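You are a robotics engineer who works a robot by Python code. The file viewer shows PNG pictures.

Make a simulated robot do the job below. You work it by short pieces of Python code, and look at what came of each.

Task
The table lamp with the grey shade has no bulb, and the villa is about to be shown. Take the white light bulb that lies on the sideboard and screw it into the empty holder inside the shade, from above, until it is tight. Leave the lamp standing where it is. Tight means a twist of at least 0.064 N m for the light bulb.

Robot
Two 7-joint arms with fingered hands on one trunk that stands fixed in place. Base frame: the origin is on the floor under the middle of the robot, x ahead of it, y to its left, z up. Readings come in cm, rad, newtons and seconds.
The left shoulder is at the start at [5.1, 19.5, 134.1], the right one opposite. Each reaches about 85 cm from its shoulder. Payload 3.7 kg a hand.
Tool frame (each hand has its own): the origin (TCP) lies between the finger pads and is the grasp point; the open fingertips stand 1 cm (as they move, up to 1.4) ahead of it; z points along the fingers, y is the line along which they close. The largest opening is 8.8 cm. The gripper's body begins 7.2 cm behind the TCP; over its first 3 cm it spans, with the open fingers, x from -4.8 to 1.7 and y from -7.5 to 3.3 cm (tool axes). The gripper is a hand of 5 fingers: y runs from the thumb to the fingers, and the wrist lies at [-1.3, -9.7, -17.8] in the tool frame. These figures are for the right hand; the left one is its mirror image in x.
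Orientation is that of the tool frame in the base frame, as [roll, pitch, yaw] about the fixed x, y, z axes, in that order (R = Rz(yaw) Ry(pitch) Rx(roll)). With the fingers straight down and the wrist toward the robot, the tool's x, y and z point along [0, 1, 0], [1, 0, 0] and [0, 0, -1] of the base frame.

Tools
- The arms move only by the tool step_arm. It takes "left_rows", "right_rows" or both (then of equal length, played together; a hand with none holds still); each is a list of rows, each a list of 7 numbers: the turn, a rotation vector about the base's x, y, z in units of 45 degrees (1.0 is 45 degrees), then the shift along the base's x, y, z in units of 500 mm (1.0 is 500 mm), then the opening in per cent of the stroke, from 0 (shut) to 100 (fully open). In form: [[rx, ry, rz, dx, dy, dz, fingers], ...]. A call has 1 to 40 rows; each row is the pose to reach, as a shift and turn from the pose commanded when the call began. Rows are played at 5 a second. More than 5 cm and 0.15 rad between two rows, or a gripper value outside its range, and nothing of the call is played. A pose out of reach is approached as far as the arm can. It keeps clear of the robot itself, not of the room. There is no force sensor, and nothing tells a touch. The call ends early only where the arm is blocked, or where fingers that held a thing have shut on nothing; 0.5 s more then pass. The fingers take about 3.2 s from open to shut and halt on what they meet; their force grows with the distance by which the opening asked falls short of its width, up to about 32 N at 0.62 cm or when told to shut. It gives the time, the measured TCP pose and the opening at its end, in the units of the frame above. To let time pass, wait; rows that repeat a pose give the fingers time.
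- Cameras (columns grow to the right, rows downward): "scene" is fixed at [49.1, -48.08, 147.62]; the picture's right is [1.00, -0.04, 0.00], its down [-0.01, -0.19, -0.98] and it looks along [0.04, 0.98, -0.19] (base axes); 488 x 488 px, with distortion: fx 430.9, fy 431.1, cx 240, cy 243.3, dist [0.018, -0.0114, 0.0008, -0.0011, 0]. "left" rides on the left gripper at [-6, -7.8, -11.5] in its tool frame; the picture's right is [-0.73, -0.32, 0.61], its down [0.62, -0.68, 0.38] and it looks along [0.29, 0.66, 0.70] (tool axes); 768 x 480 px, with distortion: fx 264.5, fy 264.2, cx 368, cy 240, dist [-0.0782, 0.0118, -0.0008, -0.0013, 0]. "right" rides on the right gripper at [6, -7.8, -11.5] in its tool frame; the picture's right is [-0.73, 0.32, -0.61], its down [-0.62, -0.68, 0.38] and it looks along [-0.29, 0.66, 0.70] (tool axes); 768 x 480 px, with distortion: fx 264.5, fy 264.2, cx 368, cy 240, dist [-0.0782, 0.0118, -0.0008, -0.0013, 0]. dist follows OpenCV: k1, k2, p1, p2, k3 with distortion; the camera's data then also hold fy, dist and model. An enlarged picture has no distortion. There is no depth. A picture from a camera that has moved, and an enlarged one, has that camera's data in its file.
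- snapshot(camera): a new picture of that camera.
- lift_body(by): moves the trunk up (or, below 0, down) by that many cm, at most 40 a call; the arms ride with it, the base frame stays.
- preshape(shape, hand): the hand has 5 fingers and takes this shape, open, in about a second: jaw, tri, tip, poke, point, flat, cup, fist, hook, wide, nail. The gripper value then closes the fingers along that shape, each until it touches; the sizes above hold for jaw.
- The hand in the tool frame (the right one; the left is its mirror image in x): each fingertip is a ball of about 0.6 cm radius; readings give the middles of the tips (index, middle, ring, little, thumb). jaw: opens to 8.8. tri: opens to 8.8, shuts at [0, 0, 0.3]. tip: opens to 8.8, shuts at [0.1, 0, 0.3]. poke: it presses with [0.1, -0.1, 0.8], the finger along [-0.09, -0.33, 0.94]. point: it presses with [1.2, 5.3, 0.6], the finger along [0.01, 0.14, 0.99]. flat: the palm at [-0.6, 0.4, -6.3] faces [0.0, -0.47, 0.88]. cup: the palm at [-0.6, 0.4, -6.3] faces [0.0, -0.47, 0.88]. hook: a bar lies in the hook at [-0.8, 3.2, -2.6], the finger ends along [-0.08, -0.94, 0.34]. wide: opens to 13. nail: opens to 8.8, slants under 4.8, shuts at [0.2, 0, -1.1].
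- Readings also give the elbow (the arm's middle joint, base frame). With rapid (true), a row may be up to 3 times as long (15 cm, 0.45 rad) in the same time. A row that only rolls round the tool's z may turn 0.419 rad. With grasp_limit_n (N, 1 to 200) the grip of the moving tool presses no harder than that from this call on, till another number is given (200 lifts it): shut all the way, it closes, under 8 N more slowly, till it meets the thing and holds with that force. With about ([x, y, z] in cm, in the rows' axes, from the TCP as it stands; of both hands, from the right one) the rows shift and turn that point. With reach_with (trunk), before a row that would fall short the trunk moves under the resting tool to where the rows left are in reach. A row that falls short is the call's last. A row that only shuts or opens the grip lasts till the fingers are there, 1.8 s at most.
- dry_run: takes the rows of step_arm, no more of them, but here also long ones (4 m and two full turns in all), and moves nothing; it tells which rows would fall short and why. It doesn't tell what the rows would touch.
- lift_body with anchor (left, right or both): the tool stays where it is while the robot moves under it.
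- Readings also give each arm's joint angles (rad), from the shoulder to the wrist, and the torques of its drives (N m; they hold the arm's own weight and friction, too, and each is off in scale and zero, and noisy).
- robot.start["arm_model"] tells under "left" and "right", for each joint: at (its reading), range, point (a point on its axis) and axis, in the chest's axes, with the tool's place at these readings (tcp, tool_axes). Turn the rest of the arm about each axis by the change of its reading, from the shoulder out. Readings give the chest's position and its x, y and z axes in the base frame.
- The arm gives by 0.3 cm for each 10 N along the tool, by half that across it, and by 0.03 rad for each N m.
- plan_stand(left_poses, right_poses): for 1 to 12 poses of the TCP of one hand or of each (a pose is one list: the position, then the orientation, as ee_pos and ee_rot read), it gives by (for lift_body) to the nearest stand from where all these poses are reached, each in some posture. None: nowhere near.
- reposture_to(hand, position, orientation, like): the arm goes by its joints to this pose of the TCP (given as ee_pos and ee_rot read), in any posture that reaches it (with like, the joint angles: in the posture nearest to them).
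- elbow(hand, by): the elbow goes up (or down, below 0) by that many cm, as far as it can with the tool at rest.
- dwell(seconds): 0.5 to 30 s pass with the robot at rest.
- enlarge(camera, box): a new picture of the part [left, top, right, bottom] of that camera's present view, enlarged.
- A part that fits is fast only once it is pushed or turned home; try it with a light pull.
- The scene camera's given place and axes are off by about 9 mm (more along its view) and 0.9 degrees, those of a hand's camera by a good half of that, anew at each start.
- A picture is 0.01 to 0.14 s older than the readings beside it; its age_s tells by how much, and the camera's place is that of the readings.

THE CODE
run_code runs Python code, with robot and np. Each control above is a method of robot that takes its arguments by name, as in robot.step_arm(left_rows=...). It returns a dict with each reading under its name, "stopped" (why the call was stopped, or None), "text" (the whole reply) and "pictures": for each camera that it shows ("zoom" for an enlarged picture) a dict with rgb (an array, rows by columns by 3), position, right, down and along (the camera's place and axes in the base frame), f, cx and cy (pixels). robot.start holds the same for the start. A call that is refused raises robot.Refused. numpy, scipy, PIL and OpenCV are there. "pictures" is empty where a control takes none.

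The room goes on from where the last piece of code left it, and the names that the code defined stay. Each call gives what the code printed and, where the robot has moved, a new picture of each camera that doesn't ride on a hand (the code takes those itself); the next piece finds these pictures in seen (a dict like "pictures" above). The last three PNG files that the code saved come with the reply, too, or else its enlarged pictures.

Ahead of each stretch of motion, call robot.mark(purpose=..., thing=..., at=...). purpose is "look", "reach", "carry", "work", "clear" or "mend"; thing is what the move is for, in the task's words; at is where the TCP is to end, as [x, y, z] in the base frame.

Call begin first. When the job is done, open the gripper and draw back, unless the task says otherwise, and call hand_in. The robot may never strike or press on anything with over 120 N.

Request:
begin()

```text
The code runs in /workdir/runs/start0.
time_s: 0.0
left_ee_pos: [29.61, 31.36, 164.96]
left_ee_rot: [3.14, -0.001, 1.571]
left_gripper_width: 8.77
left_shape: jaw
left_fingertips: [[-0.53, 4.92, 0.26], [0.92, 5.02, 0.23], [2.27, 5.0, -0.03], [3.61, 4.81, -1.67], [0.02, -5.03, 0.05]]
left_joint angles: [0.215, 2.363, 0.724, 1.421, 2.26, -1.775, 0.377]
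left_joint torques: [3.65, 8.75, 2.87, -3.98, -0.09, 0.7, 0.06]
left_elbow: [2.04, 41.76, 159.18]
right_ee_pos: [36.21, 5.01, 155.67]
right_ee_rot: [-3.14, 0.0, 1.57]
right_gripper_width: 8.74
right_shape: jaw
right_fingertips: [[0.47, 4.88, 0.18], [-0.92, 5.04, 0.25], [-2.27, 4.99, 0.05], [-3.59, 4.82, -1.57], [0.09, -5.01, 0.09]]
right_joint angles: [2.393, 0.206, -1.225, 1.522, -1.408, 1.955, -1.765]
right_joint torques: [10.82, 2.98, 5.29, -3.55, -0.47, -0.21, 0.02]
right_elbow: [26.89, -23.57, 158.99]
trunk travel left (down, up): [-35.7, 5.9]
chest position: [3.13, 0.1, 134.2]
chest axes: [[1.0, 0.0, -0.0037], [0.0, 1.0, 0.0], [0.0037, 0.0, 1.0]]
at 0 s; pictures: scene
```

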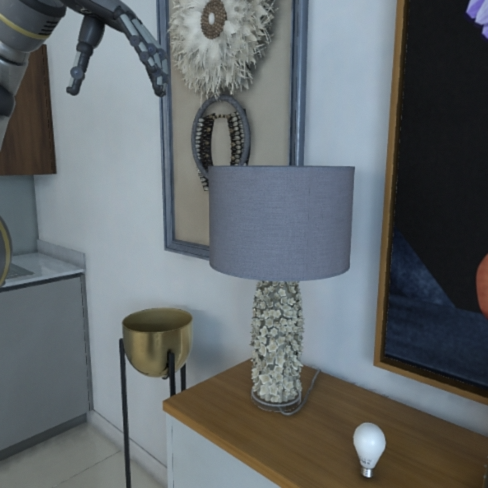

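```python
from PIL import Image
import json
print({k:(v if k!='pictures' else None) for k,v in robot.start.items()})
def save(p,name,scale=1):
    im=Image.fromarray(np.asarray(p['rgb']).astype(np.uint8))
    if scale!=1: im=im.resize((int(im.width*scale),int(im.height*scale)),Image.LANCZOS)
    im.save(name)
def meta(p): return {k:v for k,v in p.items() if k!='rgb'}
P0={}
for c in ['left','right','scene']:
    r=robot.snapshot(camera=c)
    p=r['pictures'][c]; P0[c]=p
    print(c,meta(p))
    save(p,c+'0.png',2 if c=='scene' else 1.5)
```

```text
{'stopped': None, 'text': 'time_s: 0.0\nleft_ee_pos: [29.61, 31.36, 164.96]\nleft_ee_rot: [3.14, -0.001, 1.571]\nleft_gripper_width: 8.77\nleft_shape: jaw\nleft_fingertips: [[-0.53, 4.92, 0.26], [0.92, 5.02, 0.23], [2.27, 5.0, -0.03], [3.61, 4.81, -1.67], [0.02, -5.03, 0.05]]\nleft_joint angles: [0.215, 2.363, 0.724, 1.421, 2.26, -1.775, 0.377]\nleft_joint torques: [3.65, 8.75, 2.87, -3.98, -0.09, 0.7, 0.06]\nleft_elbow: [2.04, 41.76, 159.18]\nright_ee_pos: [36.21, 5.01, 155.67]\nright_ee_rot: [-3.14, 0.0, 1.57]\nright_gripper_width: 8.74\nright_shape: jaw\nright_fingertips: [[0.47, 4.88, 0.18], [-0.92, 5.04, 0.25], [-2.27, 4.99, 0.05], [-3.59, 4.82, -1.57], [0.09, -5.01, 0.09]]\nright_joint angles: [2.393, 0.206, -1.225, 1.522, -1.408, 1.955, -1.765]\nright_joint torques: [10.82, 2.98, 5.29, -3.55, -0.47, -0.21, 0.02]\nright_elbow: [26.89, -23.57, 158.99]\ntrunk travel left (down, up): [-35.7, 5.9]\nchest position: [3.13, 0.1, 134.2]\nchest axes: [[1.0, 0.0, -0.0037], [0.0, 1.0, 0.0], [0.0037, 0.0, 1.0]]', 'time_s': 0.0, 'left_ee_pos': [29.61, 31.36, 164.96], 'left_ee_rot': [3.14, -0.001, 1.571], 'left_gripper_width': 8.77, 'left_shape': 'jaw', 'left_fingertips': [[-0.53, 4.92, 0.26], [0.92, 5.02, 0.23], [2.27, 5.0, -0.03], [3.61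, 4.81, -1.67], [0.02, -5.03, 0.05]], 'left_joint angles': [0.215, 2.363, 0.724, 1.421, 2.26, -1.775, 0.377], 'left_joint torques': [3.65, 8.75, 2.87, -3.98, -0.09, 0.7, 0.06], 'left_elbow': [2.04, 41.76, 159.18], 'right_ee_pos': [36.21, 5.01, 155.67], 'right_ee_rot': [-3.14, 0.0, 1.57], 'right_gripper_width': 8.74, 'right_shape': 'jaw', 'right_fingertips': [[0.47, 4.88, 0.18], [-0.92, 5.04, 0.25], [-2.27, 4.99, 0.05], [-3.59, 4.82, -1.57], [0.09, -5.01, 0.09]], 'right_joint angles': [2.393, 0.206, -1.225, 1.522, -1.408, 1.955, -1.765], 'right_joint torques': [10.82, 2.98, 5.29, -3.55, -0.47, -0.21, 0.02], 'right_elbow': [26.89, -23.57, 158.99], 'trunk travel left (down, up)': [-35.7, 5.9], 'chest position': [3.13, 0.1, 134.2], 'chest axes': [[1.0, 0.0, -0.0037], [0.0, 1.0, 0.0], [0.0037, 0.0, 1.0]], 'pictures': None, 'arm_model': {'left': {'at': [0.21555, 2.36283, 0.72379, 1.42017, 2.25933, -1.775, 0.37664], 'range': [[-1.15192, 2.96706], [-0.40143, 2.56563], [-2.56563, 2.56563], [0.03491, 2.51327], [-2.86234, 2.86234], [-2.00713, 2.00713], [-3.00197, 3.00197]], 'point': [[2.0, 12.5, 0.0], [2.0, 19.5, 0.0], [0.48, 26.51, 6.94], [-1.17, 41.46, 24.98], [4.02, 40.22, 33.77], [16.6, 32.68, 48.64], [19.93, 32.68, 44.26]], 'axis': [[0.0, -1.0, 0.0], [0.9769, 0.0, 0.2138], [0.1522, -0.7025, -0.6953], [0.7595, 0.5333, -0.3726], [-0.6025, 0.3605, -0.7121], [-0.2931, -0.9298, -0.2228], [-0.6048, -0.0001, 0.7964]], 'slides': [False, False, False, False, False, False, False], 'tcp': [26.36, 31.43, 30.9], 'tool_axes': [[0.0002, 1.0, 0.0004], [1.0, -0.0002, 0.0037], [0.0037, 0.0004, -1.0]]}, 'right': {'at': [2.39267, 0.20508, -1.22574, 1.5214, -1.40796, 1.95425, -1.76383], 'range': [[-1.15192, 2.96706], [-0.40143, 2.56563], [-2.56563, 2.56563], [0.03491, 2.51327], [-2.86234, 2.86234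], [-2.00713, 2.00713], [-3.00197, 3.00197]], 'point': [[2.0, -12.5, 0.0], [2.0, -19.5, 0.0], [8.65, -21.53, 7.16], [23.83, -23.52, 24.98], [25.02, -15.32, 31.06], [23.26, 3.7, 39.53], [26.58, 3.7, 35.15]], 'axis': [[0.0, -1.0, 0.0], [0.7324, 0.0, -0.6808], [0.6666, -0.2037, 0.7171], [-0.7362, -0.3312, 0.5902], [-0.0842, 0.9101, 0.4057], [-0.782, 0.1919, -0.593], [0.6042, -0.0001, -0.7968]], 'slides': [False, False, False, False, False, False, False], 'tcp': [33.0, 4.96, 21.78], 'tool_axes': [[0.0001, 1.0, 0.0], [1.0, -0.0001, 0.003], [0.003, 0.0, -1.0]]}}}
left {'position': array([ 21.78,  25.36, 176.41]), 'right': array([-0.3243, -0.725 , -0.6077]), 'down': array([-0.6803,  0.625 , -0.3828]), 'along': array([ 0.6573,  0.2893, -0.6959]), 'f': 264.5, 'cx': 368.0, 'cy': 240.0, 'fy': 264.2, 'dist': array([-0.0782,  0.0118, -0.0008, -0.0013,  0.    ]), 'model': 'radial', 'age_s': 0.032}
right {'position': array([ 28.47,  10.96, 167.39]), 'right': array([ 0.3239, -0.7262,  0.6064]), 'down': array([-0.6817, -0.6236, -0.3827]), 'along': array([ 0.656 , -0.2895, -0.697 ]), 'f': 264.5, 'cx': 368.0, 'cy': 240.0, 'fy': 264.2, 'dist': array([-0.0782,  0.0118, -0.0008, -0.0013,  0.    ]), 'model': 'radial', 'age_s': 0.04}
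scene {'position': array([ 49.1 , -48.08, 147.62]), 'right': array([ 0.9993, -0.038 ,  0.    ]), 'down': array([-0.0071, -0.1881, -0.9821]), 'along': array([ 0.0373,  0.9814, -0.1883]), 'f': 430.9, 'cx': 240.0, 'cy': 243.3, 'fy': 431.1, 'dist': array([ 0.018 , -0.0114,  0.0008, -0.0011,  0.    ]), 'model': 'radial', 'age_s': 0.029}
at 0 s; pictures: left0.png, right0.png, scene0.png
```

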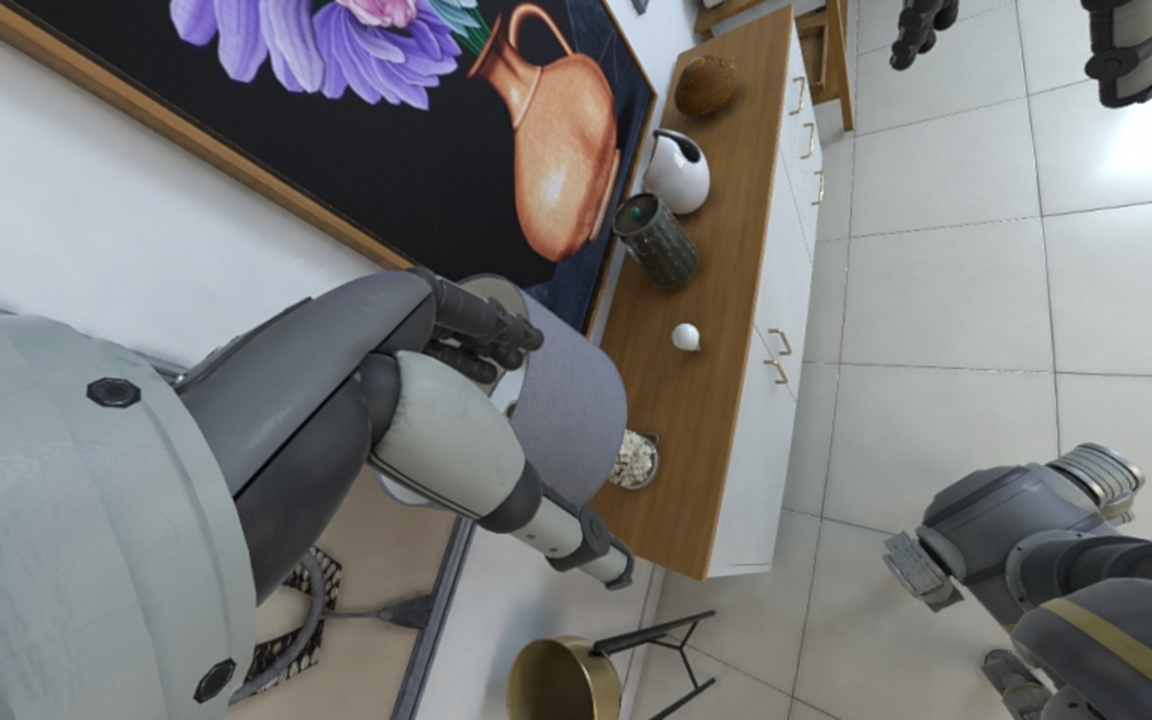

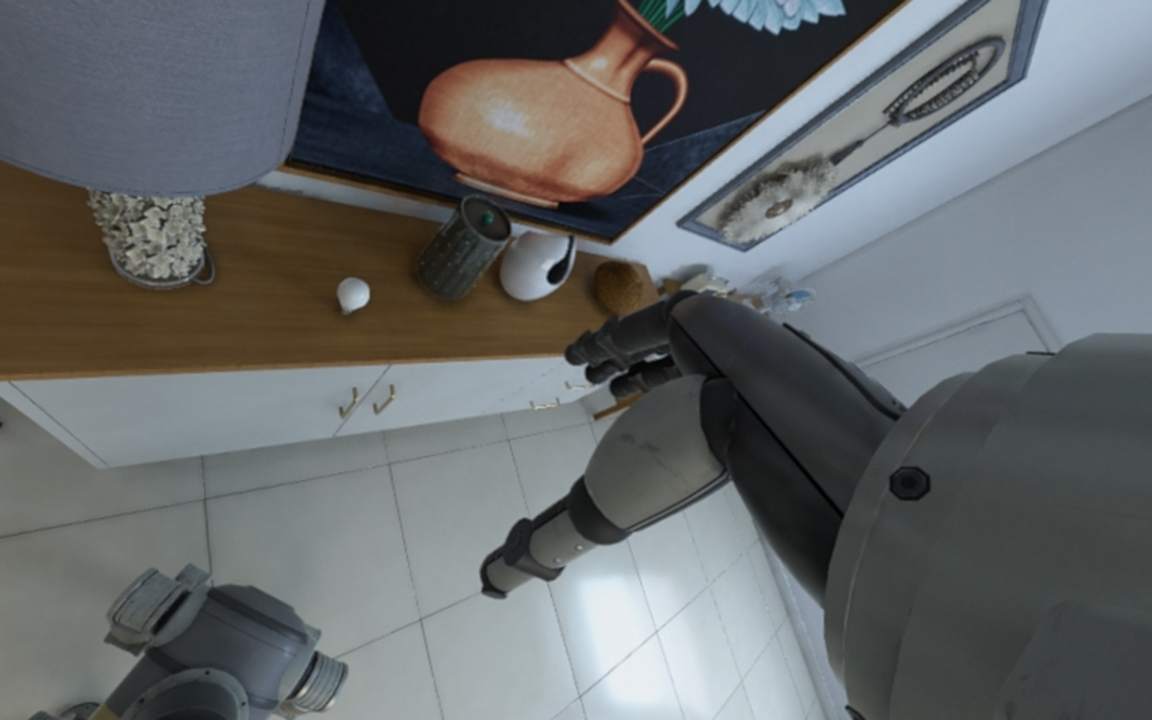

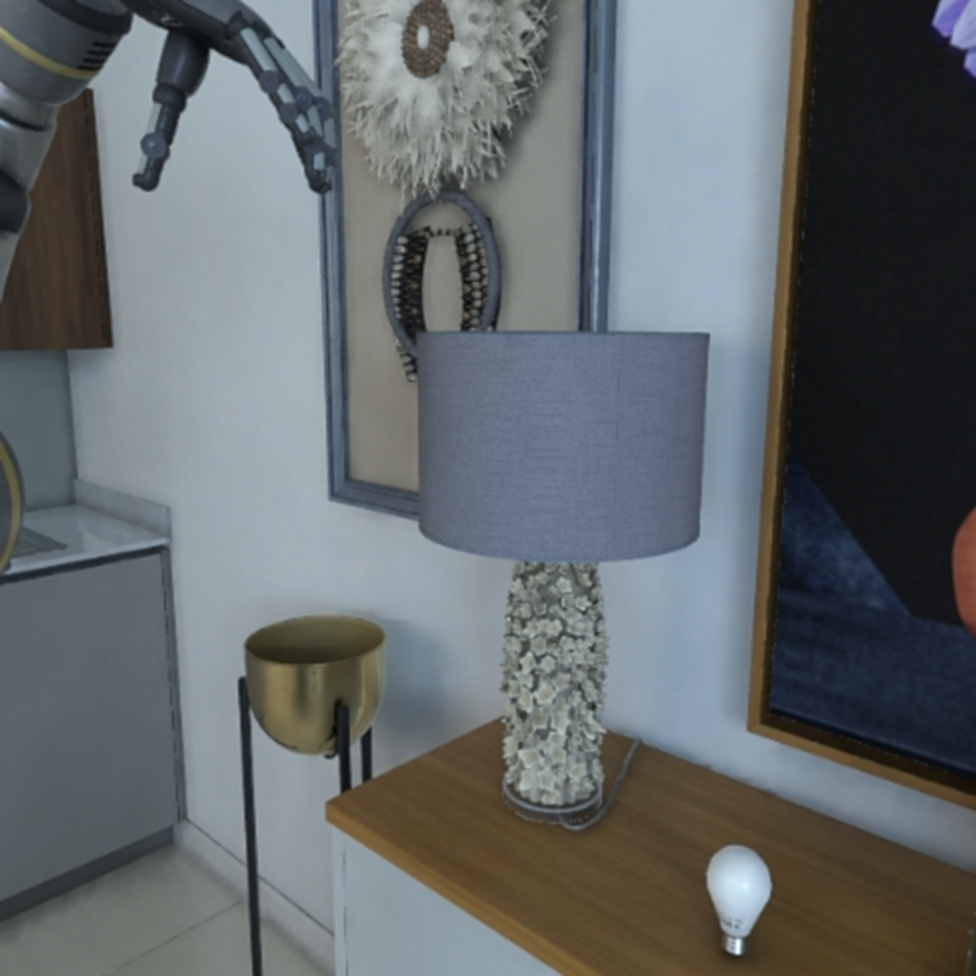

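```python
import cv2
from scipy.spatial.transform import Rotation as Rot
def ray(p,u,v):
    K=np.array([[p['f'],0,p['cx']],[0,p.get('fy',p['f']),p['cy']],[0,0,1.]])
    d=np.asarray(p.get('dist',np.zeros(5)) if p.get('dist') is not None else np.zeros(5),float)
    xy=cv2.undistortPointsIter(np.array([[[u,v]]],float),K,d,None,None,(3,100,1e-10))[0,0]
    r=xy[0]*np.array(p['right'])+xy[1]*np.array(p['down'])+np.array(p['along'])
    return np.array(p['position'],float),r/np.linalg.norm(r)
def proj(p,X):
    X=np.atleast_2d(np.array(X,float))-np.array(p['position'])
    C=np.stack([X@np.array(p['right']),X@np.array(p['down']),X@np.array(p['along'])],1)
    K=np.array([[p['f'],0,p['cx']],[0,p.get('fy',p['f']),p['cy']],[0,0,1.]])
    d=np.asarray(p.get('dist',np.zeros(5)) if p.get('dist') is not None else np.zeros(5),float)
    return cv2.projectPoints(C,np.zeros(3),np.zeros(3),K,d)[0][:,0]
def tri(rays):
    A=np.zeros((3,3));b=np.zeros(3)
    for o,d in rays:
        M=np.eye(3)-np.outer(d,d);A+=M;b+=M@o
    X=np.linalg.solve(A,b)
    return X,[float(np.linalg.norm(np.cross(X-o,d))) for o,d in rays]
def onz(p,u,v,z):
    o,d=ray(p,u,v);return o+d*(z-o[2])/d[2]
Z0={}
for c,box in [('scene',[329,408,409,488]),('left',[427,195,487,255]),('right',[205,167,265,227])]:
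    r=robot.enlarge(camera=c,box=box);p=r['pictures']['zoom'];Z0[c]=p;print(meta(p),p['rgb'].shape);save(p,'z'+c+'.png')
```

```text
{'position': array([ 49.1 , -48.08, 147.62]), 'right': array([ 0.9993, -0.038 ,  0.    ]), 'down': array([-0.0071, -0.1881, -0.9821]), 'along': array([ 0.0373,  0.9814, -0.1883]), 'f': 2638.2, 'cx': -543.3, 'cy': -1001.9, 'age_s': 0.029} (488, 488, 3)
{'position': array([ 21.78,  25.36, 176.41]), 'right': array([-0.3243, -0.725 , -0.6077]), 'down': array([-0.6803,  0.625 , -0.3828]), 'along': array([ 0.6573,  0.2893, -0.6959]), 'f': 2075.7, 'cx': -325.1, 'cy': 359.9, 'age_s': 0.032} (480, 768, 3)
{'position': array([ 28.47,  10.96, 167.39]), 'right': array([ 0.3239, -0.7262,  0.6064]), 'down': array([-0.6817, -0.6236, -0.3827]), 'along': array([ 0.656 , -0.2895, -0.697 ]), 'f': 2037.0, 'cx': 1432.9, 'cy': 581.3, 'age_s': 0.04} (480, 768, 3)
at 0 s; pictures: zscene.png, zleft.png, zright.png
```

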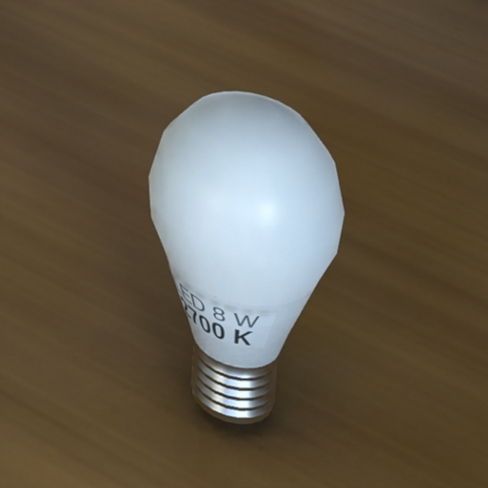

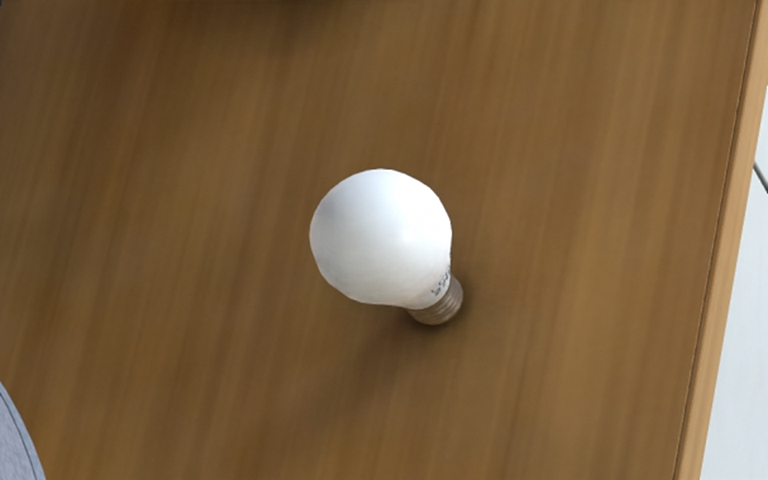

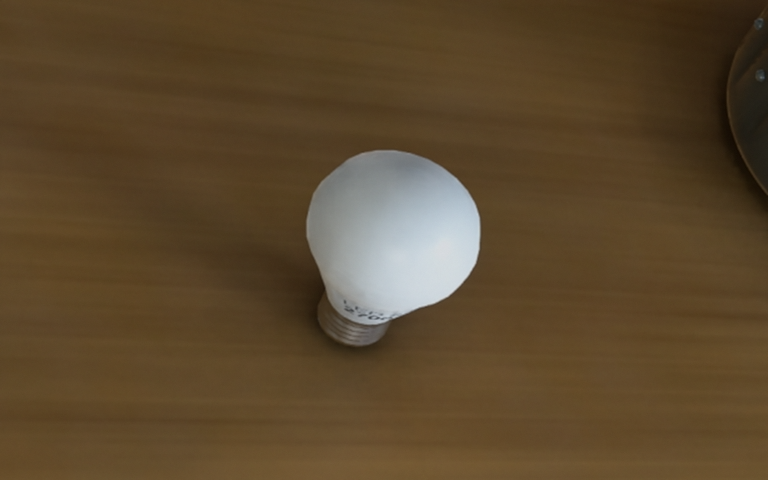

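```python
g,e=tri([ray(Z0['scene'],247,192),ray(Z0['left'],381,237),ray(Z0['right'],393,231)]);print('globe',g,e)
c,e=tri([ray(Z0['scene'],234,394),ray(Z0['left'],436,299),ray(Z0['right'],353,316)]);print('cap',c,e)
for k,w in [('scene',190),('left',138),('right',165)]:
    p=Z0[k];print(k,np.dot(g-p['position'],p['along'])*w/p['f'], np.linalg.norm(g-p['position']))
# corner of sideboard
print(tri([ray(P0['scene'],326/2,803/2),ray(P0['left'],700/1.5,580/1.5)]))
# lamp base centre
print(tri([ray(P0['scene'],553/2,797/2),ray(P0['left'],632/1.5,461/1.5),ray(P0['right'],159/1.5,255/1.5)]))
for c_,box in [('left',[240,170,460,350]),('scene',[195,140,365,310]),('scene',[220,330,340,430])]:
    r=robot.enlarge(camera=c_,box=box);p=r['pictures']['zoom'];Z0[c_+str(box[1])]=p;print(meta(p),p['rgb'].shape);save(p,'z'+c_+str(box[1])+'.png',1.5)
```

```text
globe [76.4538759  25.80757876 94.38377337] [0.6274486599376181, 0.09856131216822188, 0.6960305637264615]
cap [76.54014804 25.78069037 87.25010332] [0.4876953162937774, 0.11666335385105507, 0.5842296376202674]
scene 6.017743408077518 95.08787855133474
left 6.192858818794183 98.57857215593593
right 6.323330438388587 88.61609373298046
(array([32.89852017, 54.15807736, 86.65732161]), [0.30029335039362165, 0.30029335039361815])
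(array([62.29349057, 54.91344069, 86.2564252 ]), [0.35438072195089365, 0.33598263169728476, 0.6890023663907383])
{'position': array([ 21.78,  25.36, 176.41]), 'right': array([-0.3243, -0.725 , -0.6077]), 'down': array([-0.6803,  0.625 , -0.3828]), 'along': array([ 0.6573,  0.2893, -0.6959]), 'f': 685.0, 'cx': 432.4, 'cy': 185.4, 'age_s': 0.032} (480, 768, 3)
{'position': array([ 49.1 , -48.08, 147.62]), 'right': array([ 0.9993, -0.038 ,  0.    ]), 'down': array([-0.0071, -0.1881, -0.9821]), 'along': array([ 0.0373,  0.9814, -0.1883]), 'f': 1237.0, 'cx': 129.1, 'cy': 296.6, 'age_s': 0.029} (488, 488, 3)
{'position': array([ 49.1 , -48.08, 147.62]), 'right': array([ 0.9993, -0.038 ,  0.    ]), 'down': array([-0.0071, -0.1881, -0.9821]), 'along': array([ 0.0373,  0.9814, -0.1883]), 'f': 1755.2, 'cx': 81.0, 'cy': -310.9, 'age_s': 0.029} (488, 488, 3)
at 0 s; pictures: zleft170.png, zscene140.png, zscene330.png
```

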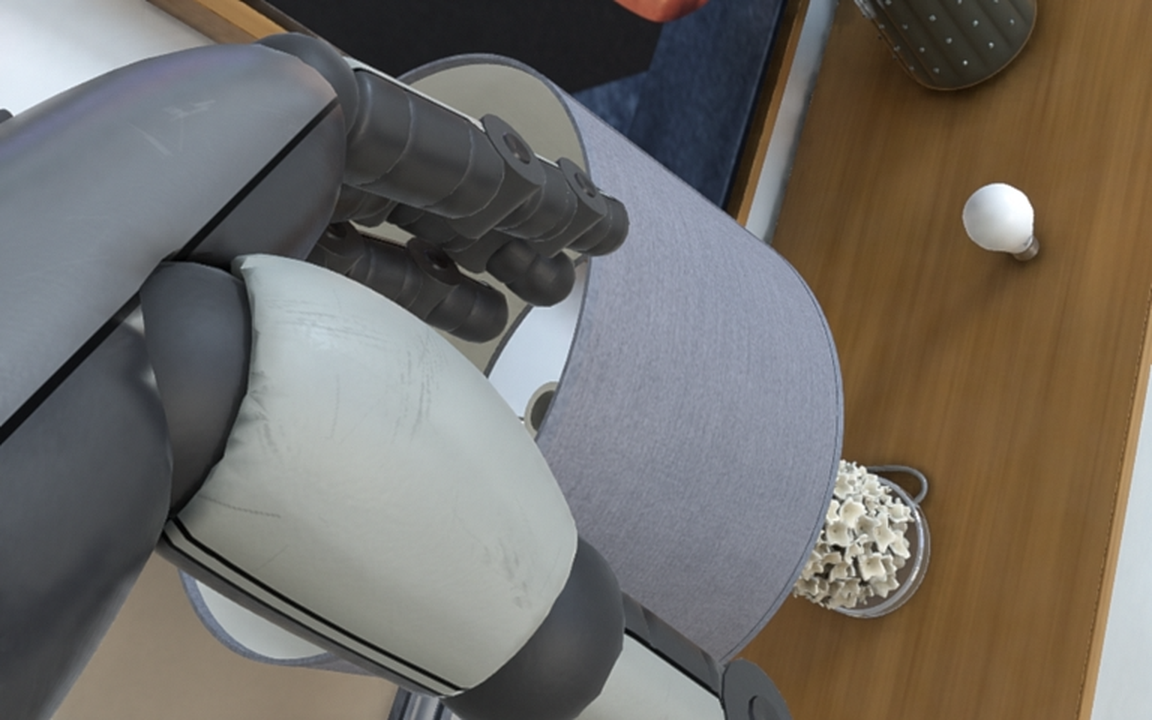

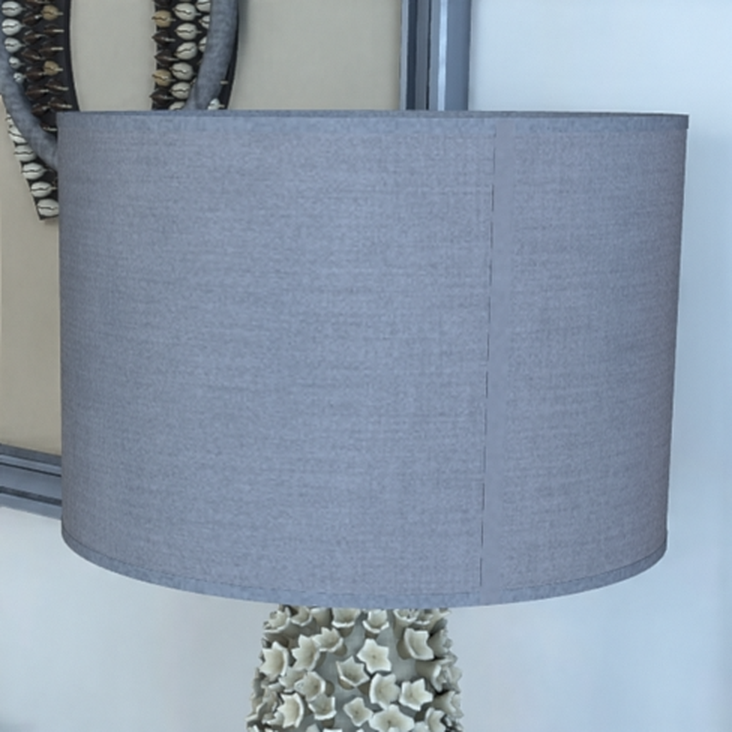

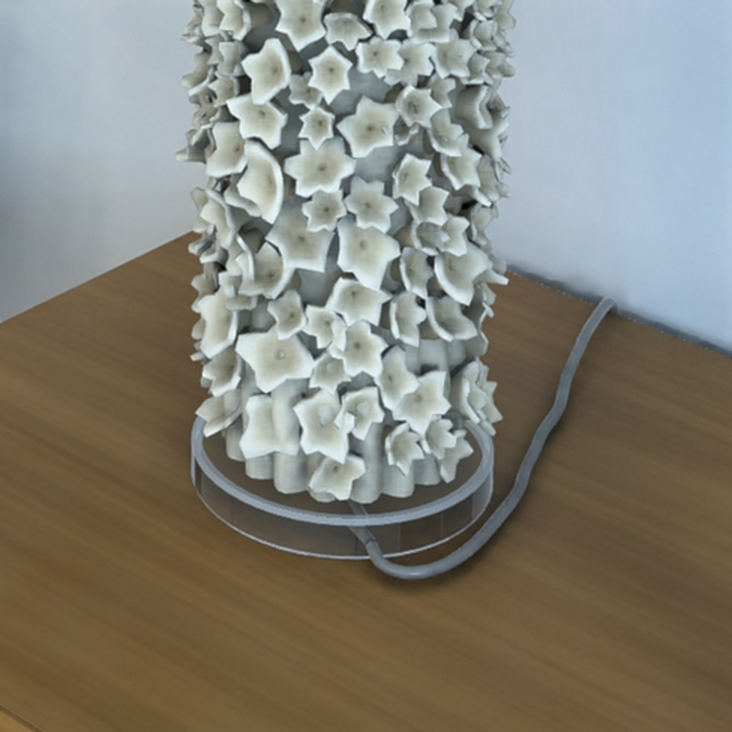

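```python
from scipy.optimize import least_squares
r=robot.enlarge(camera='left',box=[318,250,366,298]);p=r['pictures']['zoom'];Z0['hold']=p;print(meta(p),p['rgb'].shape);save(p,'zhold.png',1.5)
def circ(c,R,n=720):
    t=np.linspace(0,2*np.pi,n);return np.stack([c[0]+R*np.cos(t),c[1]+R*np.sin(t),np.full(n,c[2])],1)
pl=Z0['left170'];ps=Z0['scene140']
topL=np.array([(400,76),(470,54),(520,62),(560,92),(585,150),(591,255),(580,320),(560,385),(540,432),(181,575),(200,625),(240,655),(300,668)])/1.5
botL=np.array([(790,262),(820,310),(840,370),(843,430),(830,510),(800,580),(760,632)])/1.5
topS=np.array([(58,113),(688,117),(370,110),(370,118)])/1.5
botS=np.array([(62,535),(100,566),(200,595),(300,605),(400,607),(500,603),(600,587),(650,568),(667,545)])/1.5
botR=np.array([(0,160),(50,178),(100,190),(160,196),(220,193),(260,178),(285,158)])/1.5
def dcur(p,pts,C):
    q=proj(p,C);return np.min(np.linalg.norm(pts[:,None]-q[None],axis=2),1)/p['f']*100
def res(x):
    T=circ([x[0],x[1],x[2]],x[4],3000);B=circ([x[0],x[1],x[3]],x[5],3000)
    return np.concatenate([dcur(pl,topL,T),dcur(pl,botL,B),dcur(ps,topS,T),dcur(ps,botS,B),dcur(P0['right'],botR,B)])
s=least_squares(res,[62.5,55,146.5,123,17,17],diff_step=1e-3);print(s.x,np.round(s.fun,2))
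```

```text
{'position': array([ 21.78,  25.36, 176.41]), 'right': array([-0.3243, -0.725 , -0.6077]), 'down': array([-0.6803,  0.625 , -0.3828]), 'along': array([ 0.6573,  0.2893, -0.6959]), 'f': 2618.4, 'cx': 643.1, 'cy': -98.8, 'age_s': 0.032} (480, 768, 3)
[ 61.81172863  54.92398795 146.24142707 122.66433086  17.1598351
  17.54129548] [0.07 0.03 0.   0.08 0.16 0.19 0.17 0.16 0.16 0.41 0.11 0.08 0.46 0.22
 0.58 0.49 0.53 0.41 0.37 0.58 0.04 0.62 0.07 0.1  1.02 0.89 0.61 0.62
 0.63 0.51 0.37 0.15 0.27 0.6  0.63 0.56 0.4  0.76 0.3  0.02]
at 0 s; pictures: zhold.png
```

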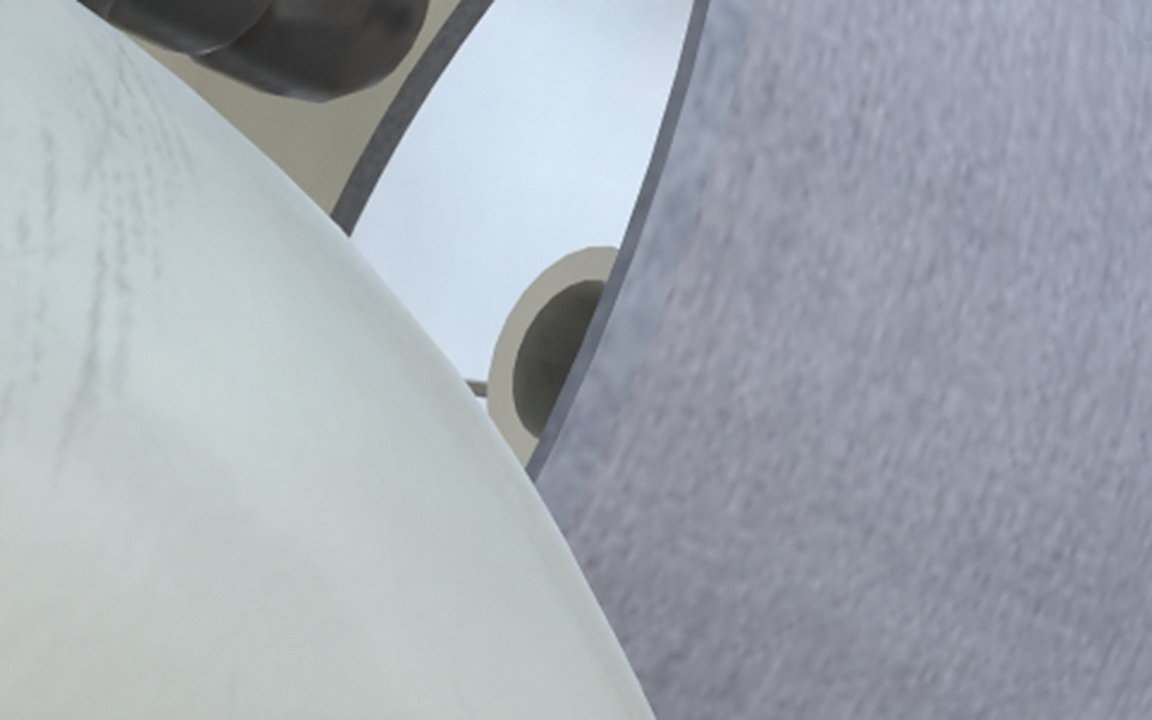

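```python
ph=Z0['hold']
o,d=ray(ph,573/1.5,361/1.5)
for z in [128,129,130,131,132,133]: print(z,o+d*(z-o[2])/d[2])
inner=np.array([(604,281),(585,280),(560,291),(535,315),(519,345),(513,380),(517,412),(527,430),(539,437)])/1.5
outer=np.array([(618,248),(590,246),(560,258),(530,283),(505,320),(491,360),(487,400),(492,425)])/1.5
for z in [129,130,131,132]:
    f=lambda x: np.concatenate([dcur(ph,inner,circ([x[0],x[1],z],x[2],3000)),dcur(ph,outer,circ([x[0],x[1],z],x[3],3000))])
    x0=o+d*(z-o[2])/d[2]
    s=least_squares(f,[x0[0],x0[1],1.4,2.0],diff_step=1e-4);print(z,s.x,np.abs(s.fun).max())
AM=robot.start['arm_model']
def fk(hand,q,chest=None,axes=None,full=False):
    m=AM[hand];R=np.eye(3);t=np.zeros(3);pts=[]
    for i in range(7):
        p=np.array(m['point'][i]);a=np.array(m['axis'][i]);a=a/np.linalg.norm(a)
        pts.append(R@p+t)
        Ri=Rot.from_rotvec(a*(q[i]-m['at'][i])).as_matrix()
        t=R@(p-Ri@p)+t;R=R@Ri
    tcp=R@np.array(m['tcp'])+t;Rt=R@np.array(m['tool_axes']).T
    pts=np.array(pts)
    if chest is not None:
        A=np.array(axes).T;tcp=A@tcp+chest;Rt=A@Rt;pts=pts@A.T+chest
    return (tcp,Rt,pts) if full else (tcp,Rt)
S=robot.start
print(fk('left',S['left_joint angles'],np.array(S['chest position']),S['chest axes'],True))
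for yaw in range(-30,241,15):
    r=robot.plan_stand(left_poses=[[62,55,137,np.pi,0,np.radians(yaw)]])
    r2=robot.plan_stand(left_poses=[[76.5,25.8,94.4,np.pi,0,np.radians(yaw)]])
    print(yaw,r['text'][:150],'|',r2['text'][:150])
```

```text
128 [ 64.28898512  56.64410856 128.        ]
129 [ 63.41088173  55.9978762  129.        ]
130 [ 62.53277834  55.35164384 130.        ]
131 [ 61.65467495  54.70541148 131.        ]
132 [ 60.77657156  54.05917912 132.        ]
133 [ 59.89846817  53.41294676 133.        ]
129 [63.42326508 55.96606714  1.48083433  2.10181439] 0.033999440801745086
130 [62.54562505 55.3212721   1.44928684  2.0565049 ] 0.03382978840156852
131 [61.66750154 54.67593046  1.41767096  2.01220466] 0.03415627228070738
132 [60.78738378 54.02884017  1.38755233  1.96933728] 0.03391102712964109
(array([ 29.61293831,  31.49609492, 164.97489728]), array([[ 8.11852039e-04,  1.00001279e+00, -1.08663295e-03],
       [ 9.99999588e-01, -8.09715735e-04,  6.05018121e-04],
       [ 6.03396118e-04, -1.08704262e-03, -1.00001300e+00]]), array([[  5.13      ,  12.6       , 134.1926    ],
       [  5.13      ,  19.6       , 134.1926    ],
       [  3.63924851,  26.60879213, 141.14020995],
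       [  2.06491189,  41.55540038, 159.18990414],
       [  7.29431948,  40.30594531, 167.9552555 ],
       [ 19.9386666 ,  32.74836209, 182.76179161],
       [ 23.24768402,  32.74724106, 178.36587113]]))
-30 by: None | by: -30.0
-15 by: None | by: -30.0
0 by: None | by: -30.0
15 by: None | by: -30.0
30 by: None | by: -30.0
45 by: None | by: -30.0
60 by: None | by: -30.0
75 by: None | by: -20.0
90 by: None | by: -20.0
105 by: None | by: -20.0
120 by: 0.0 | by: -20.0
135 by: 0.0 | by: -20.0
150 by: None | by: -30.0
165 by: None | by: -30.0
180 by: None | by: -30.0
195 by: None | by: -30.0
210 by: None | by: -30.0
225 by: None | by: -30.0
240 by: None | by: -30.0
at 0 s; pictures: scene
```

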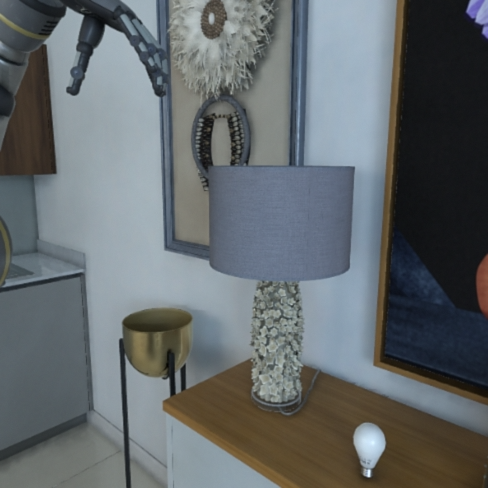

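```python
def Rdown(yaw): return Rot.from_euler('xyz',[np.pi,0,np.radians(yaw)]).as_matrix()
def row_from(p0,R0,p,R,g):
    rv=Rot.from_matrix(R@R0.T).as_rotvec()/(np.pi/4)
    return [*map(float,rv),*map(float,(np.array(p)-p0)/50),float(g)]
p0=np.array(S['left_ee_pos']);R0=Rot.from_euler('xyz',S['left_ee_rot']).as_matrix()
for z in [137,156]:
  for yaw in [60,70,80,90,100,125,150,160,170,180,190]:
    rows=[row_from(p0,R0,[55,50,158],Rdown(125),100),row_from(p0,R0,[62,55,z],Rdown(125),100),row_from(p0,R0,[62,55,z],Rdown(yaw),100)]
    r=robot.dry_run(left_rows=rows);print(z,yaw,r['text'][:400].replace('\n',' | '))
print(r.keys())
m=AM['left']
for q4 in [0.035,0.1,0.2,0.3,0.4,0.5,0.6,0.7,0.8,1.0]:
    q=list(m['at']);q[3]=q4;_,_,pts=fk('left',q,full=True);print(q4,np.linalg.norm(pts[5]-pts[1]))
```

```text
137 60 left hand would fall short: row 3 (row 3: joint 1 at its end (1 is at the shoulder); short by 0.1 cm and 0.367 rad; no clear posture reaches the last pose from here; it does with the tool turned by [0.454, -0.262, 0.0] rad about the base axes; with reach_with the robot looks for a place from which the rows are in reach) | left fingertips at the last pose, as now bent (base frame): [[66.0, 52.2, 136.
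137 70 left hand would fall short: row 3 (row 3: joint 1 at its end (1 is at the shoulder); short by 0.2 cm and 0.209 rad; no clear posture reaches the last pose from here; it does with the tool turned by [0.489, -0.175, 0.0] rad about the base axes; with reach_with the robot looks for a place from which the rows are in reach) | left fingertips at the last pose, as now bent (base frame): [[66.4, 52.9, 136.
137 80 every row is in reach | left fingertips at the last pose, as now bent (base frame): [[66.7, 53.7, 136.8], [67.1, 55.1, 136.7], [67.3, 56.5, 137.0], [67.3, 57.8, 138.6], [57.1, 55.9, 136.9]]
137 90 every row is in reach | left fingertips at the last pose, as now bent (base frame): [[66.9, 54.6, 136.8], [67.0, 56.0, 136.7], [67.0, 57.4, 137.0], [66.8, 58.7, 138.6], [57.0, 55.1, 136.9]]
137 100 every row is in reach | left fingertips at the last pose, as now bent (base frame): [[66.9, 55.4, 136.8], [66.7, 56.8, 136.7], [66.5, 58.2, 137.0], [66.1, 59.4, 138.6], [57.1, 54.2, 136.9]]
137 125 every row is in reach | left fingertips at the last pose, as now bent (base frame): [[66.3, 57.5, 136.8], [65.6, 58.7, 136.7], [64.8, 59.8, 137.0], [63.8, 60.8, 138.6], [57.9, 52.2, 136.9]]
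137 150 every row is in reach | left fingertips at the last pose, as now bent (base frame): [[64.9, 59.1, 136.8], [63.7, 59.8, 136.7], [62.5, 60.5, 137.0], [61.3, 61.0, 138.6], [59.5, 50.7, 136.9]]
137 160 every row is in reach | left fingertips at the last pose, as now bent (base frame): [[64.1, 59.5, 136.8], [62.8, 60.1, 136.7], [61.5, 60.6, 137.0], [60.2, 60.8, 138.6], [60.3, 50.4, 136.9]]
137 170 every row is in reach | left fingertips at the last pose, as now bent (base frame): [[63.3, 59.8, 136.8], [62.0, 60.1, 136.7], [60.6, 60.4, 137.0], [59.3, 60.4, 138.6], [61.1, 50.1, 136.9]]
137 180 left hand would fall short: row 3 (row 3: joint 1, 2 at its end (1 is at the shoulder); short by 0.1 cm and 0.07 rad; the last pose is in reach with the trunk moved by 5.0 cm; with reach_with the robot looks for a place from which the rows are in reach) | left fingertips at the last pose, as now bent (base frame): [[62.5, 60.0, 136.8], [61.1, 60.1, 136.7], [59.7, 60.1, 137.0], [58.4, 59.9, 138.6], [
137 190 left hand would fall short: row 3 (row 3: joint 1, 2 at its end (1 is at the shoulder); short by 0.1 cm and 0.227 rad; no clear posture reaches the last pose from here; it does with the tool turned by [0.436, -0.297, 0.0] rad about the base axes; with reach_with the robot looks for a place from which the rows are in reach) | left fingertips at the last pose, as now bent (base frame): [[61.6, 60.0, 1
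156 60 left hand would fall short: row 2, 3 (row 2: joint 2 at its end (1 is at the shoulder); short by 8.7 cm and 0.0 rad; no clear posture reaches the last pose from here; with reach_with the robot looks for a place from which the rows are in reach) | left fingertips at the last pose, as now bent (base frame): [[66.0, 52.2, 155.8], [66.8, 53.3, 155.7], [67.5, 54.6, 156.0], [67.9, 55.8, 157.6], [57.6, 57.
156 70 left hand would fall short: row 2, 3 (row 2: joint 2 at its end (1 is at the shoulder); short by 8.7 cm and 0.0 rad; no clear posture reaches the last pose from here; with reach_with the robot looks for a place from which the rows are in reach) | left fingertips at the last pose, as now bent (base frame): [[66.4, 52.9, 155.8], [67.0, 54.2, 155.7], [67.5, 55.5, 156.0], [67.7, 56.8, 157.6], [57.3, 56.
156 80 left hand would fall short: row 2, 3 (row 2: joint 2 at its end (1 is at the shoulder); short by 8.7 cm and 0.0 rad; no clear posture reaches the last pose from here; with reach_with the robot looks for a place from which the rows are in reach) | left fingertips at the last pose, as now bent (base frame): [[66.7, 53.7, 155.8], [67.1, 55.1, 155.7], [67.3, 56.5, 156.0], [67.3, 57.8, 157.6], [57.1, 55.
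156 90 left hand would fall short: row 2, 3 (row 2: joint 2 at its end (1 is at the shoulder); short by 8.7 cm and 0.0 rad; no clear posture reaches the last pose from here; with reach_with the robot looks for a place from which the rows are in reach) | left fingertips at the last pose, as now bent (base frame): [[66.9, 54.6, 155.8], [67.0, 56.0, 155.7], [67.0, 57.4, 156.0], [66.8, 58.7, 157.6], [57.0, 55.
156 100 left hand would fall short: row 2, 3 (row 2: joint 2 at its end (1 is at the shoulder); short by 8.7 cm and 0.0 rad; no clear posture reaches the last pose from here; with reach_with the robot looks for a place from which the rows are in reach) | left fingertips at the last pose, as now bent (base frame): [[66.9, 55.4, 155.8], [66.7, 56.8, 155.7], [66.5, 58.2, 156.0], [66.1, 59.4, 157.6], [57.1, 54.
156 125 left hand would fall short: row 2, 3 (row 2: joint 2 at its end (1 is at the shoulder); short by 8.7 cm and 0.0 rad; no clear posture reaches the last pose from here; it does with the tool turned by [0.297, -0.436, 0.0] rad about the base axes; with reach_with the robot looks for a place from which the rows are in reach) | left fingertips at the last pose, as now bent (base frame): [[66.3, 57.5, 155
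156 150 left hand would fall short: row 2, 3 (row 2: joint 2 at its end (1 is at the shoulder); short by 8.7 cm and 0.0 rad; no clear posture reaches the last pose from here; with reach_with the robot looks for a place from which the rows are in reach) | left fingertips at the last pose, as now bent (base frame): [[64.9, 59.1, 155.8], [63.7, 59.8, 155.7], [62.5, 60.5, 156.0], [61.3, 61.0, 157.6], [59.5, 50.
156 160 left hand would fall short: row 2, 3 (row 2: joint 2 at its end (1 is at the shoulder); short by 8.7 cm and 0.0 rad; no clear posture reaches the last pose from here; with reach_with the robot looks for a place from which the rows are in reach) | left fingertips at the last pose, as now bent (base frame): [[64.1, 59.5, 155.8], [62.8, 60.1, 155.7], [61.5, 60.6, 156.0], [60.2, 60.8, 157.6], [60.3, 50.
156 170 left hand would fall short: row 2, 3 (row 2: joint 2 at its end (1 is at the shoulder); short by 8.7 cm and 0.0 rad; no clear posture reaches the last pose from here; with reach_with the robot looks for a place from which the rows are in reach) | left fingertips at the last pose, as now bent (base frame): [[63.3, 59.8, 155.8], [62.0, 60.1, 155.7], [60.6, 60.4, 156.0], [59.3, 60.4, 157.6], [61.1, 50.
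156 180 left hand would fall short: row 2, 3 (row 2: joint 2 at its end (1 is at the shoulder); short by 8.7 cm and 0.0 rad; no clear posture reaches the last pose from here; with reach_with the robot looks for a place from which the rows are in reach) | left fingertips at the last pose, as now bent (base frame): [[62.5, 60.0, 155.8], [61.1, 60.1, 155.7], [59.7, 60.1, 156.0], [58.4, 59.9, 157.6], [62.0, 50.
156 190 left hand would fall short: row 2, 3 (row 2: joint 2 at its end (1 is at the shoulder); short by 8.7 cm and 0.0 rad; no clear posture reaches the last pose from here; with reach_with the robot looks for a place from which the rows are in reach) | left fingertips at the last pose, as now bent (base frame): [[61.6, 60.0, 155.8], [60.2, 59.8, 155.7], [58.8, 59.6, 156.0], [57.6, 59.2, 157.6], [62.8, 50.
dict_keys(['stopped', 'text', 'left hand would fall short', 'left fingertips at the last pose, as now bent (base frame)', 'pictures'])
0.035 64.09009809034603
0.1 64.21495158987183
0.2 64.27478665671353
0.3 64.1742204322893
0.4 63.91350546929282
0.5 63.49329653816386
0.6 62.9146490778235
0.7 62.17901670422164
0.8 61.28824779138549
1.0 59.05064080713798
at 0 s; pictures: scene
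```

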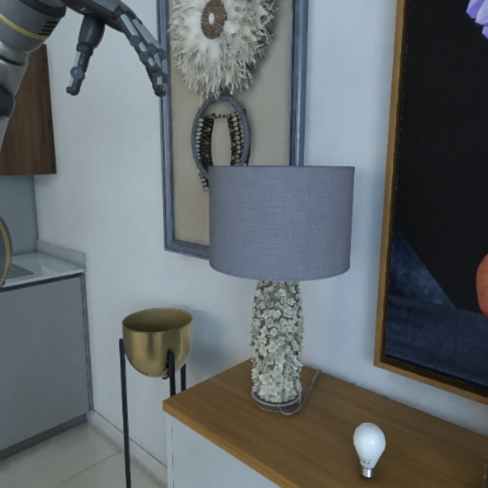

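```python
import time
def pose(r,h='left'):
    return np.array(r[h+'_ee_pos'],float),Rot.from_euler('xyz',r[h+'_ee_rot']).as_matrix()
def tiles(cam):
    out=[]
    if cam=='scene': boxes=[[x,y,x+184,y+184] for y in (0,152,304) for x in (0,152,304)]
    else: boxes=[[x,y,x+288,y+180] for y in (0,150,300) for x in (0,240,480)]
    for b in boxes:
        r=robot.enlarge(camera=cam,box=b);out.append(r['pictures']['zoom'])
    return out
t=time.time()
VIEWS={}
VIEWS['L0']=dict(cam='left',tiles=tiles('left'),full=P0['left'],read=S)
VIEWS['R0']=dict(cam='right',tiles=tiles('right'),full=P0['right'],read=S)
VIEWS['S0']=dict(cam='scene',tiles=tiles('scene'),full=P0['scene'],read=S)
print(time.time()-t)
r=robot.enlarge(camera='left',box=[290,180,450,410]);p=r['pictures']['zoom'];Z0['tips']=p;print(meta(p));print(r['text'])
def drawsph(im,p,X,R,col=(255,0,0),sc=1):
    o=np.array(p['position']);d=X-o;L=np.linalg.norm(d);d/=L
    a=np.cross(d,[0.3,0.5,0.8]);a/=np.linalg.norm(a);b=np.cross(d,a)
    t=np.linspace(0,2*np.pi,60);rr=R*np.sqrt(1-R*R/L/L);cc=X-d*R*R/L
    q=proj(p,cc+rr*(np.outer(np.cos(t),a)+np.outer(np.sin(t),b)))
    cv2.polylines(im,[np.round(((q+0.5)*sc-0.5)*16).astype(np.int32)],True,col,1,cv2.LINE_AA,4)
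def up(p,sc): return cv2.resize(np.ascontiguousarray(p['rgb']).astype(np.uint8),None,fx=sc,fy=sc,interpolation=cv2.INTER_CUBIC)
im=up(p,2)
for tp in S['left_fingertips']: drawsph(im,p,p0+R0@np.array(tp),0.6,sc=2)
Image.fromarray(im).save('tips.png')
print('front edge',onz(P0['left'],792/1.5,6/1.5,86.4),onz(P0['left'],700/1.5,580/1.5,86.4),'back',onz(P0['left'],678/1.5,56/1.5,86.4),onz(P0['left'],601/1.5,345/1.5,86.4))
print('cactus',onz(P0['left'],672/1.5,265/1.5,86.4),onz(P0['right'],447/1.5,272/1.5,86.4))
```

```text
22.227311849594116
{'position': array([ 21.78,  25.36, 176.41]), 'right': array([-0.3243, -0.725 , -0.6077]), 'down': array([-0.6803,  0.625 , -0.3828]), 'along': array([ 0.6573,  0.2893, -0.6959]), 'f': 532.2, 'cx': 379.1, 'cy': 122.2, 'age_s': 0.032}
2.01 times; it has an f, cx and cy of its own
front edge [158.98946861 -74.15929077  86.4       ] [32.63901875 54.14171545 86.4       ] back [189.23747807 -44.78150691  86.4       ] [98.27276829 46.28902967 86.4       ]
cactus [104.22912039  15.73625264  86.4       ] [104.12877377  15.54210865  86.4       ]
at 0 s; pictures: tips.png
```

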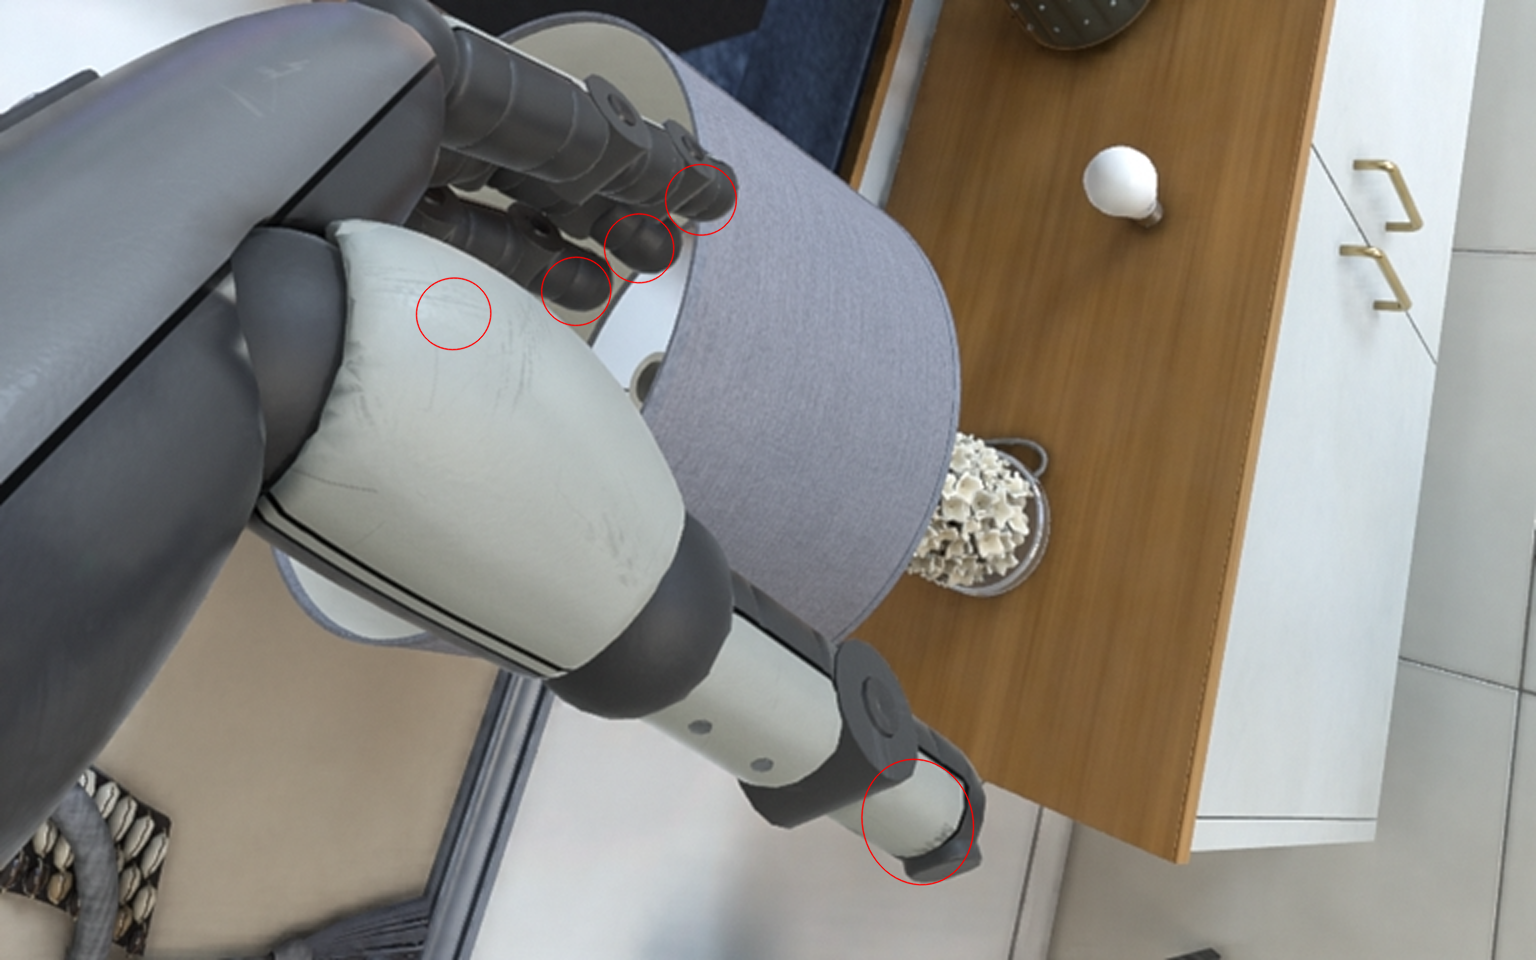

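```python
from scipy.spatial.transform import Slerp
from scipy.special import comb
LOG=[]
CMD={'p':p0.copy(),'R':R0.copy(),'g':100}
def brief(r):
    ks=['stopped','time_s','left_ee_pos','left_ee_rot','left_gripper_width','left_fingertips','left_joint angles','left_joint torques','left_elbow','right_ee_pos','chest position','trunk travel left (down, up)']
    for k in ks: print(' ',k,r.get(k))
def ease(n):
    t=np.arange(1,n+1)/n;return 0.5-0.5*np.cos(np.pi*t)
def bez(ctrl,s):
    ctrl=np.array(ctrl,float);n=len(ctrl)-1
    u=np.linspace(0,1,400);B=sum(comb(n,i)*np.outer(u**i*(1-u)**(n-i),ctrl[i]) for i in range(n+1))
    L=np.r_[0,np.cumsum(np.linalg.norm(np.diff(B,axis=0),axis=1))]
    if L[-1]<1e-9: return np.repeat(ctrl[:1],len(s),0)
    return np.stack([np.interp(s*L[-1],L,B[:,k]) for k in range(3)],1)
def path(ctrl,R1,n,g=None):
    s=ease(n);P=bez([CMD['p']]+list(ctrl),s)
    Rs=Slerp([0,1],Rot.from_matrix([CMD['R'],R1]))(np.clip(s,0,1)).as_matrix()
    g=CMD['g'] if g is None else g
    return [(P[i],Rs[i],CMD['g']+(g-CMD['g'])*s[i]) for i in range(n)]
def mkrows(ps): return [row_from(CMD['p'],CMD['R'],p,R,g) for p,R,g in ps]
def play(ps,quiet=False,**kw):
    global LAST
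    r=robot.step_arm(left_rows=mkrows(ps),**kw)
    CMD['p'],CMD['R'],CMD['g']=np.array(ps[-1][0],float),ps[-1][1],ps[-1][2]
    LAST=r;LOG.append({k:v for k,v in r.items() if k!='pictures'})
    if not quiet or r['stopped']: brief(r)
    return r
ps=path([[52,22,150],[72,24,128]],Rdown(95),20)
d=robot.dry_run(left_rows=mkrows(ps));print(d['text'])
if 'every row' in d['text']:
    robot.mark(purpose='reach',thing='white light bulb',at=[76.5,25.5,94.4])
    r=play(ps);print(r['text'][:200],r['pictures'].keys())
    f=robot.snapshot(camera='left')['pictures']['left'];save(f,'l.png',1.5)
    VIEWS['L1']=dict(cam='left',tiles=tiles('left'),full=f,read=r)
```

```text
left hand would fall short: row 19, 20 (row 19: joint 1, 2 at its end (1 is at the shoulder); short by 1.1 cm and 0.0 rad; another posture of the arm reaches the last pose; with reach_with the robot looks for a place from which the rows are in reach)
left fingertips at the last pose, as now bent (base frame): [[76.9, 24.0, 127.8], [76.9, 25.4, 127.7], [76.8, 26.8, 128.0], [76.4, 28.1, 129.6], [67.0, 23.6, 127.9]]
at 0 s; pictures: scene
```

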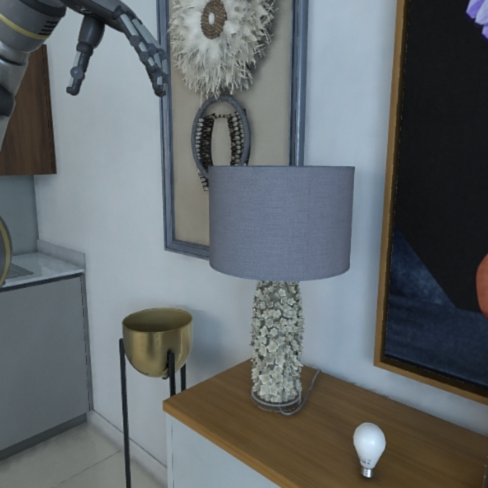

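```python
WT=np.array([1.3,-9.7,-17.8])
def stand_for_wrist(w,yaw=90):
    R=Rdown(yaw);p=np.array(w)-R@WT
    r=robot.plan_stand(left_poses=[[*map(float,p),np.pi,0,np.radians(yaw)]]);return r['by']
t=time.time()
out={}
for by in [0,-10,-20,-30]:
    pts=[]
    for z in [85,100,115]:
        lo,hi=30,100
        for i in range(8):
            mid=(lo+hi)/2;b=stand_for_wrist([mid,19.6,z])
            if b is not None and b!='None' and float(b)>=by: lo=mid
            else: hi=mid
        pts.append((lo,z))
    pts=np.array(pts)
    s=least_squares(lambda x:np.linalg.norm(pts-x,axis=1)-61.1,[5,134+by])
    print(by,pts[:,0],s.x,s.fun,time.time()-t)
```

```text
0 [30.        44.21875   53.2421875] [ -4.60836599 135.70942362] [ 0.29368568 -0.60826344  0.34564074] 2.796163320541382
-10 [43.9453125 55.4296875 60.625    ] [  1.14345387 128.4700298 ] [-0.09473308  0.19875821 -0.11232885] 5.599023342132568
-20 [61.171875 67.734375 69.375   ] [  8.40556274 115.56985099] [-0.11803956  0.2378205  -0.12789974] 8.33207893371582
-30 [83.8671875 86.328125  85.234375 ] [ 25.35187161 102.69716154] [ 0.03290211 -0.06412401  0.03324829] 11.074807405471802
at 0 s; pictures: scene
```

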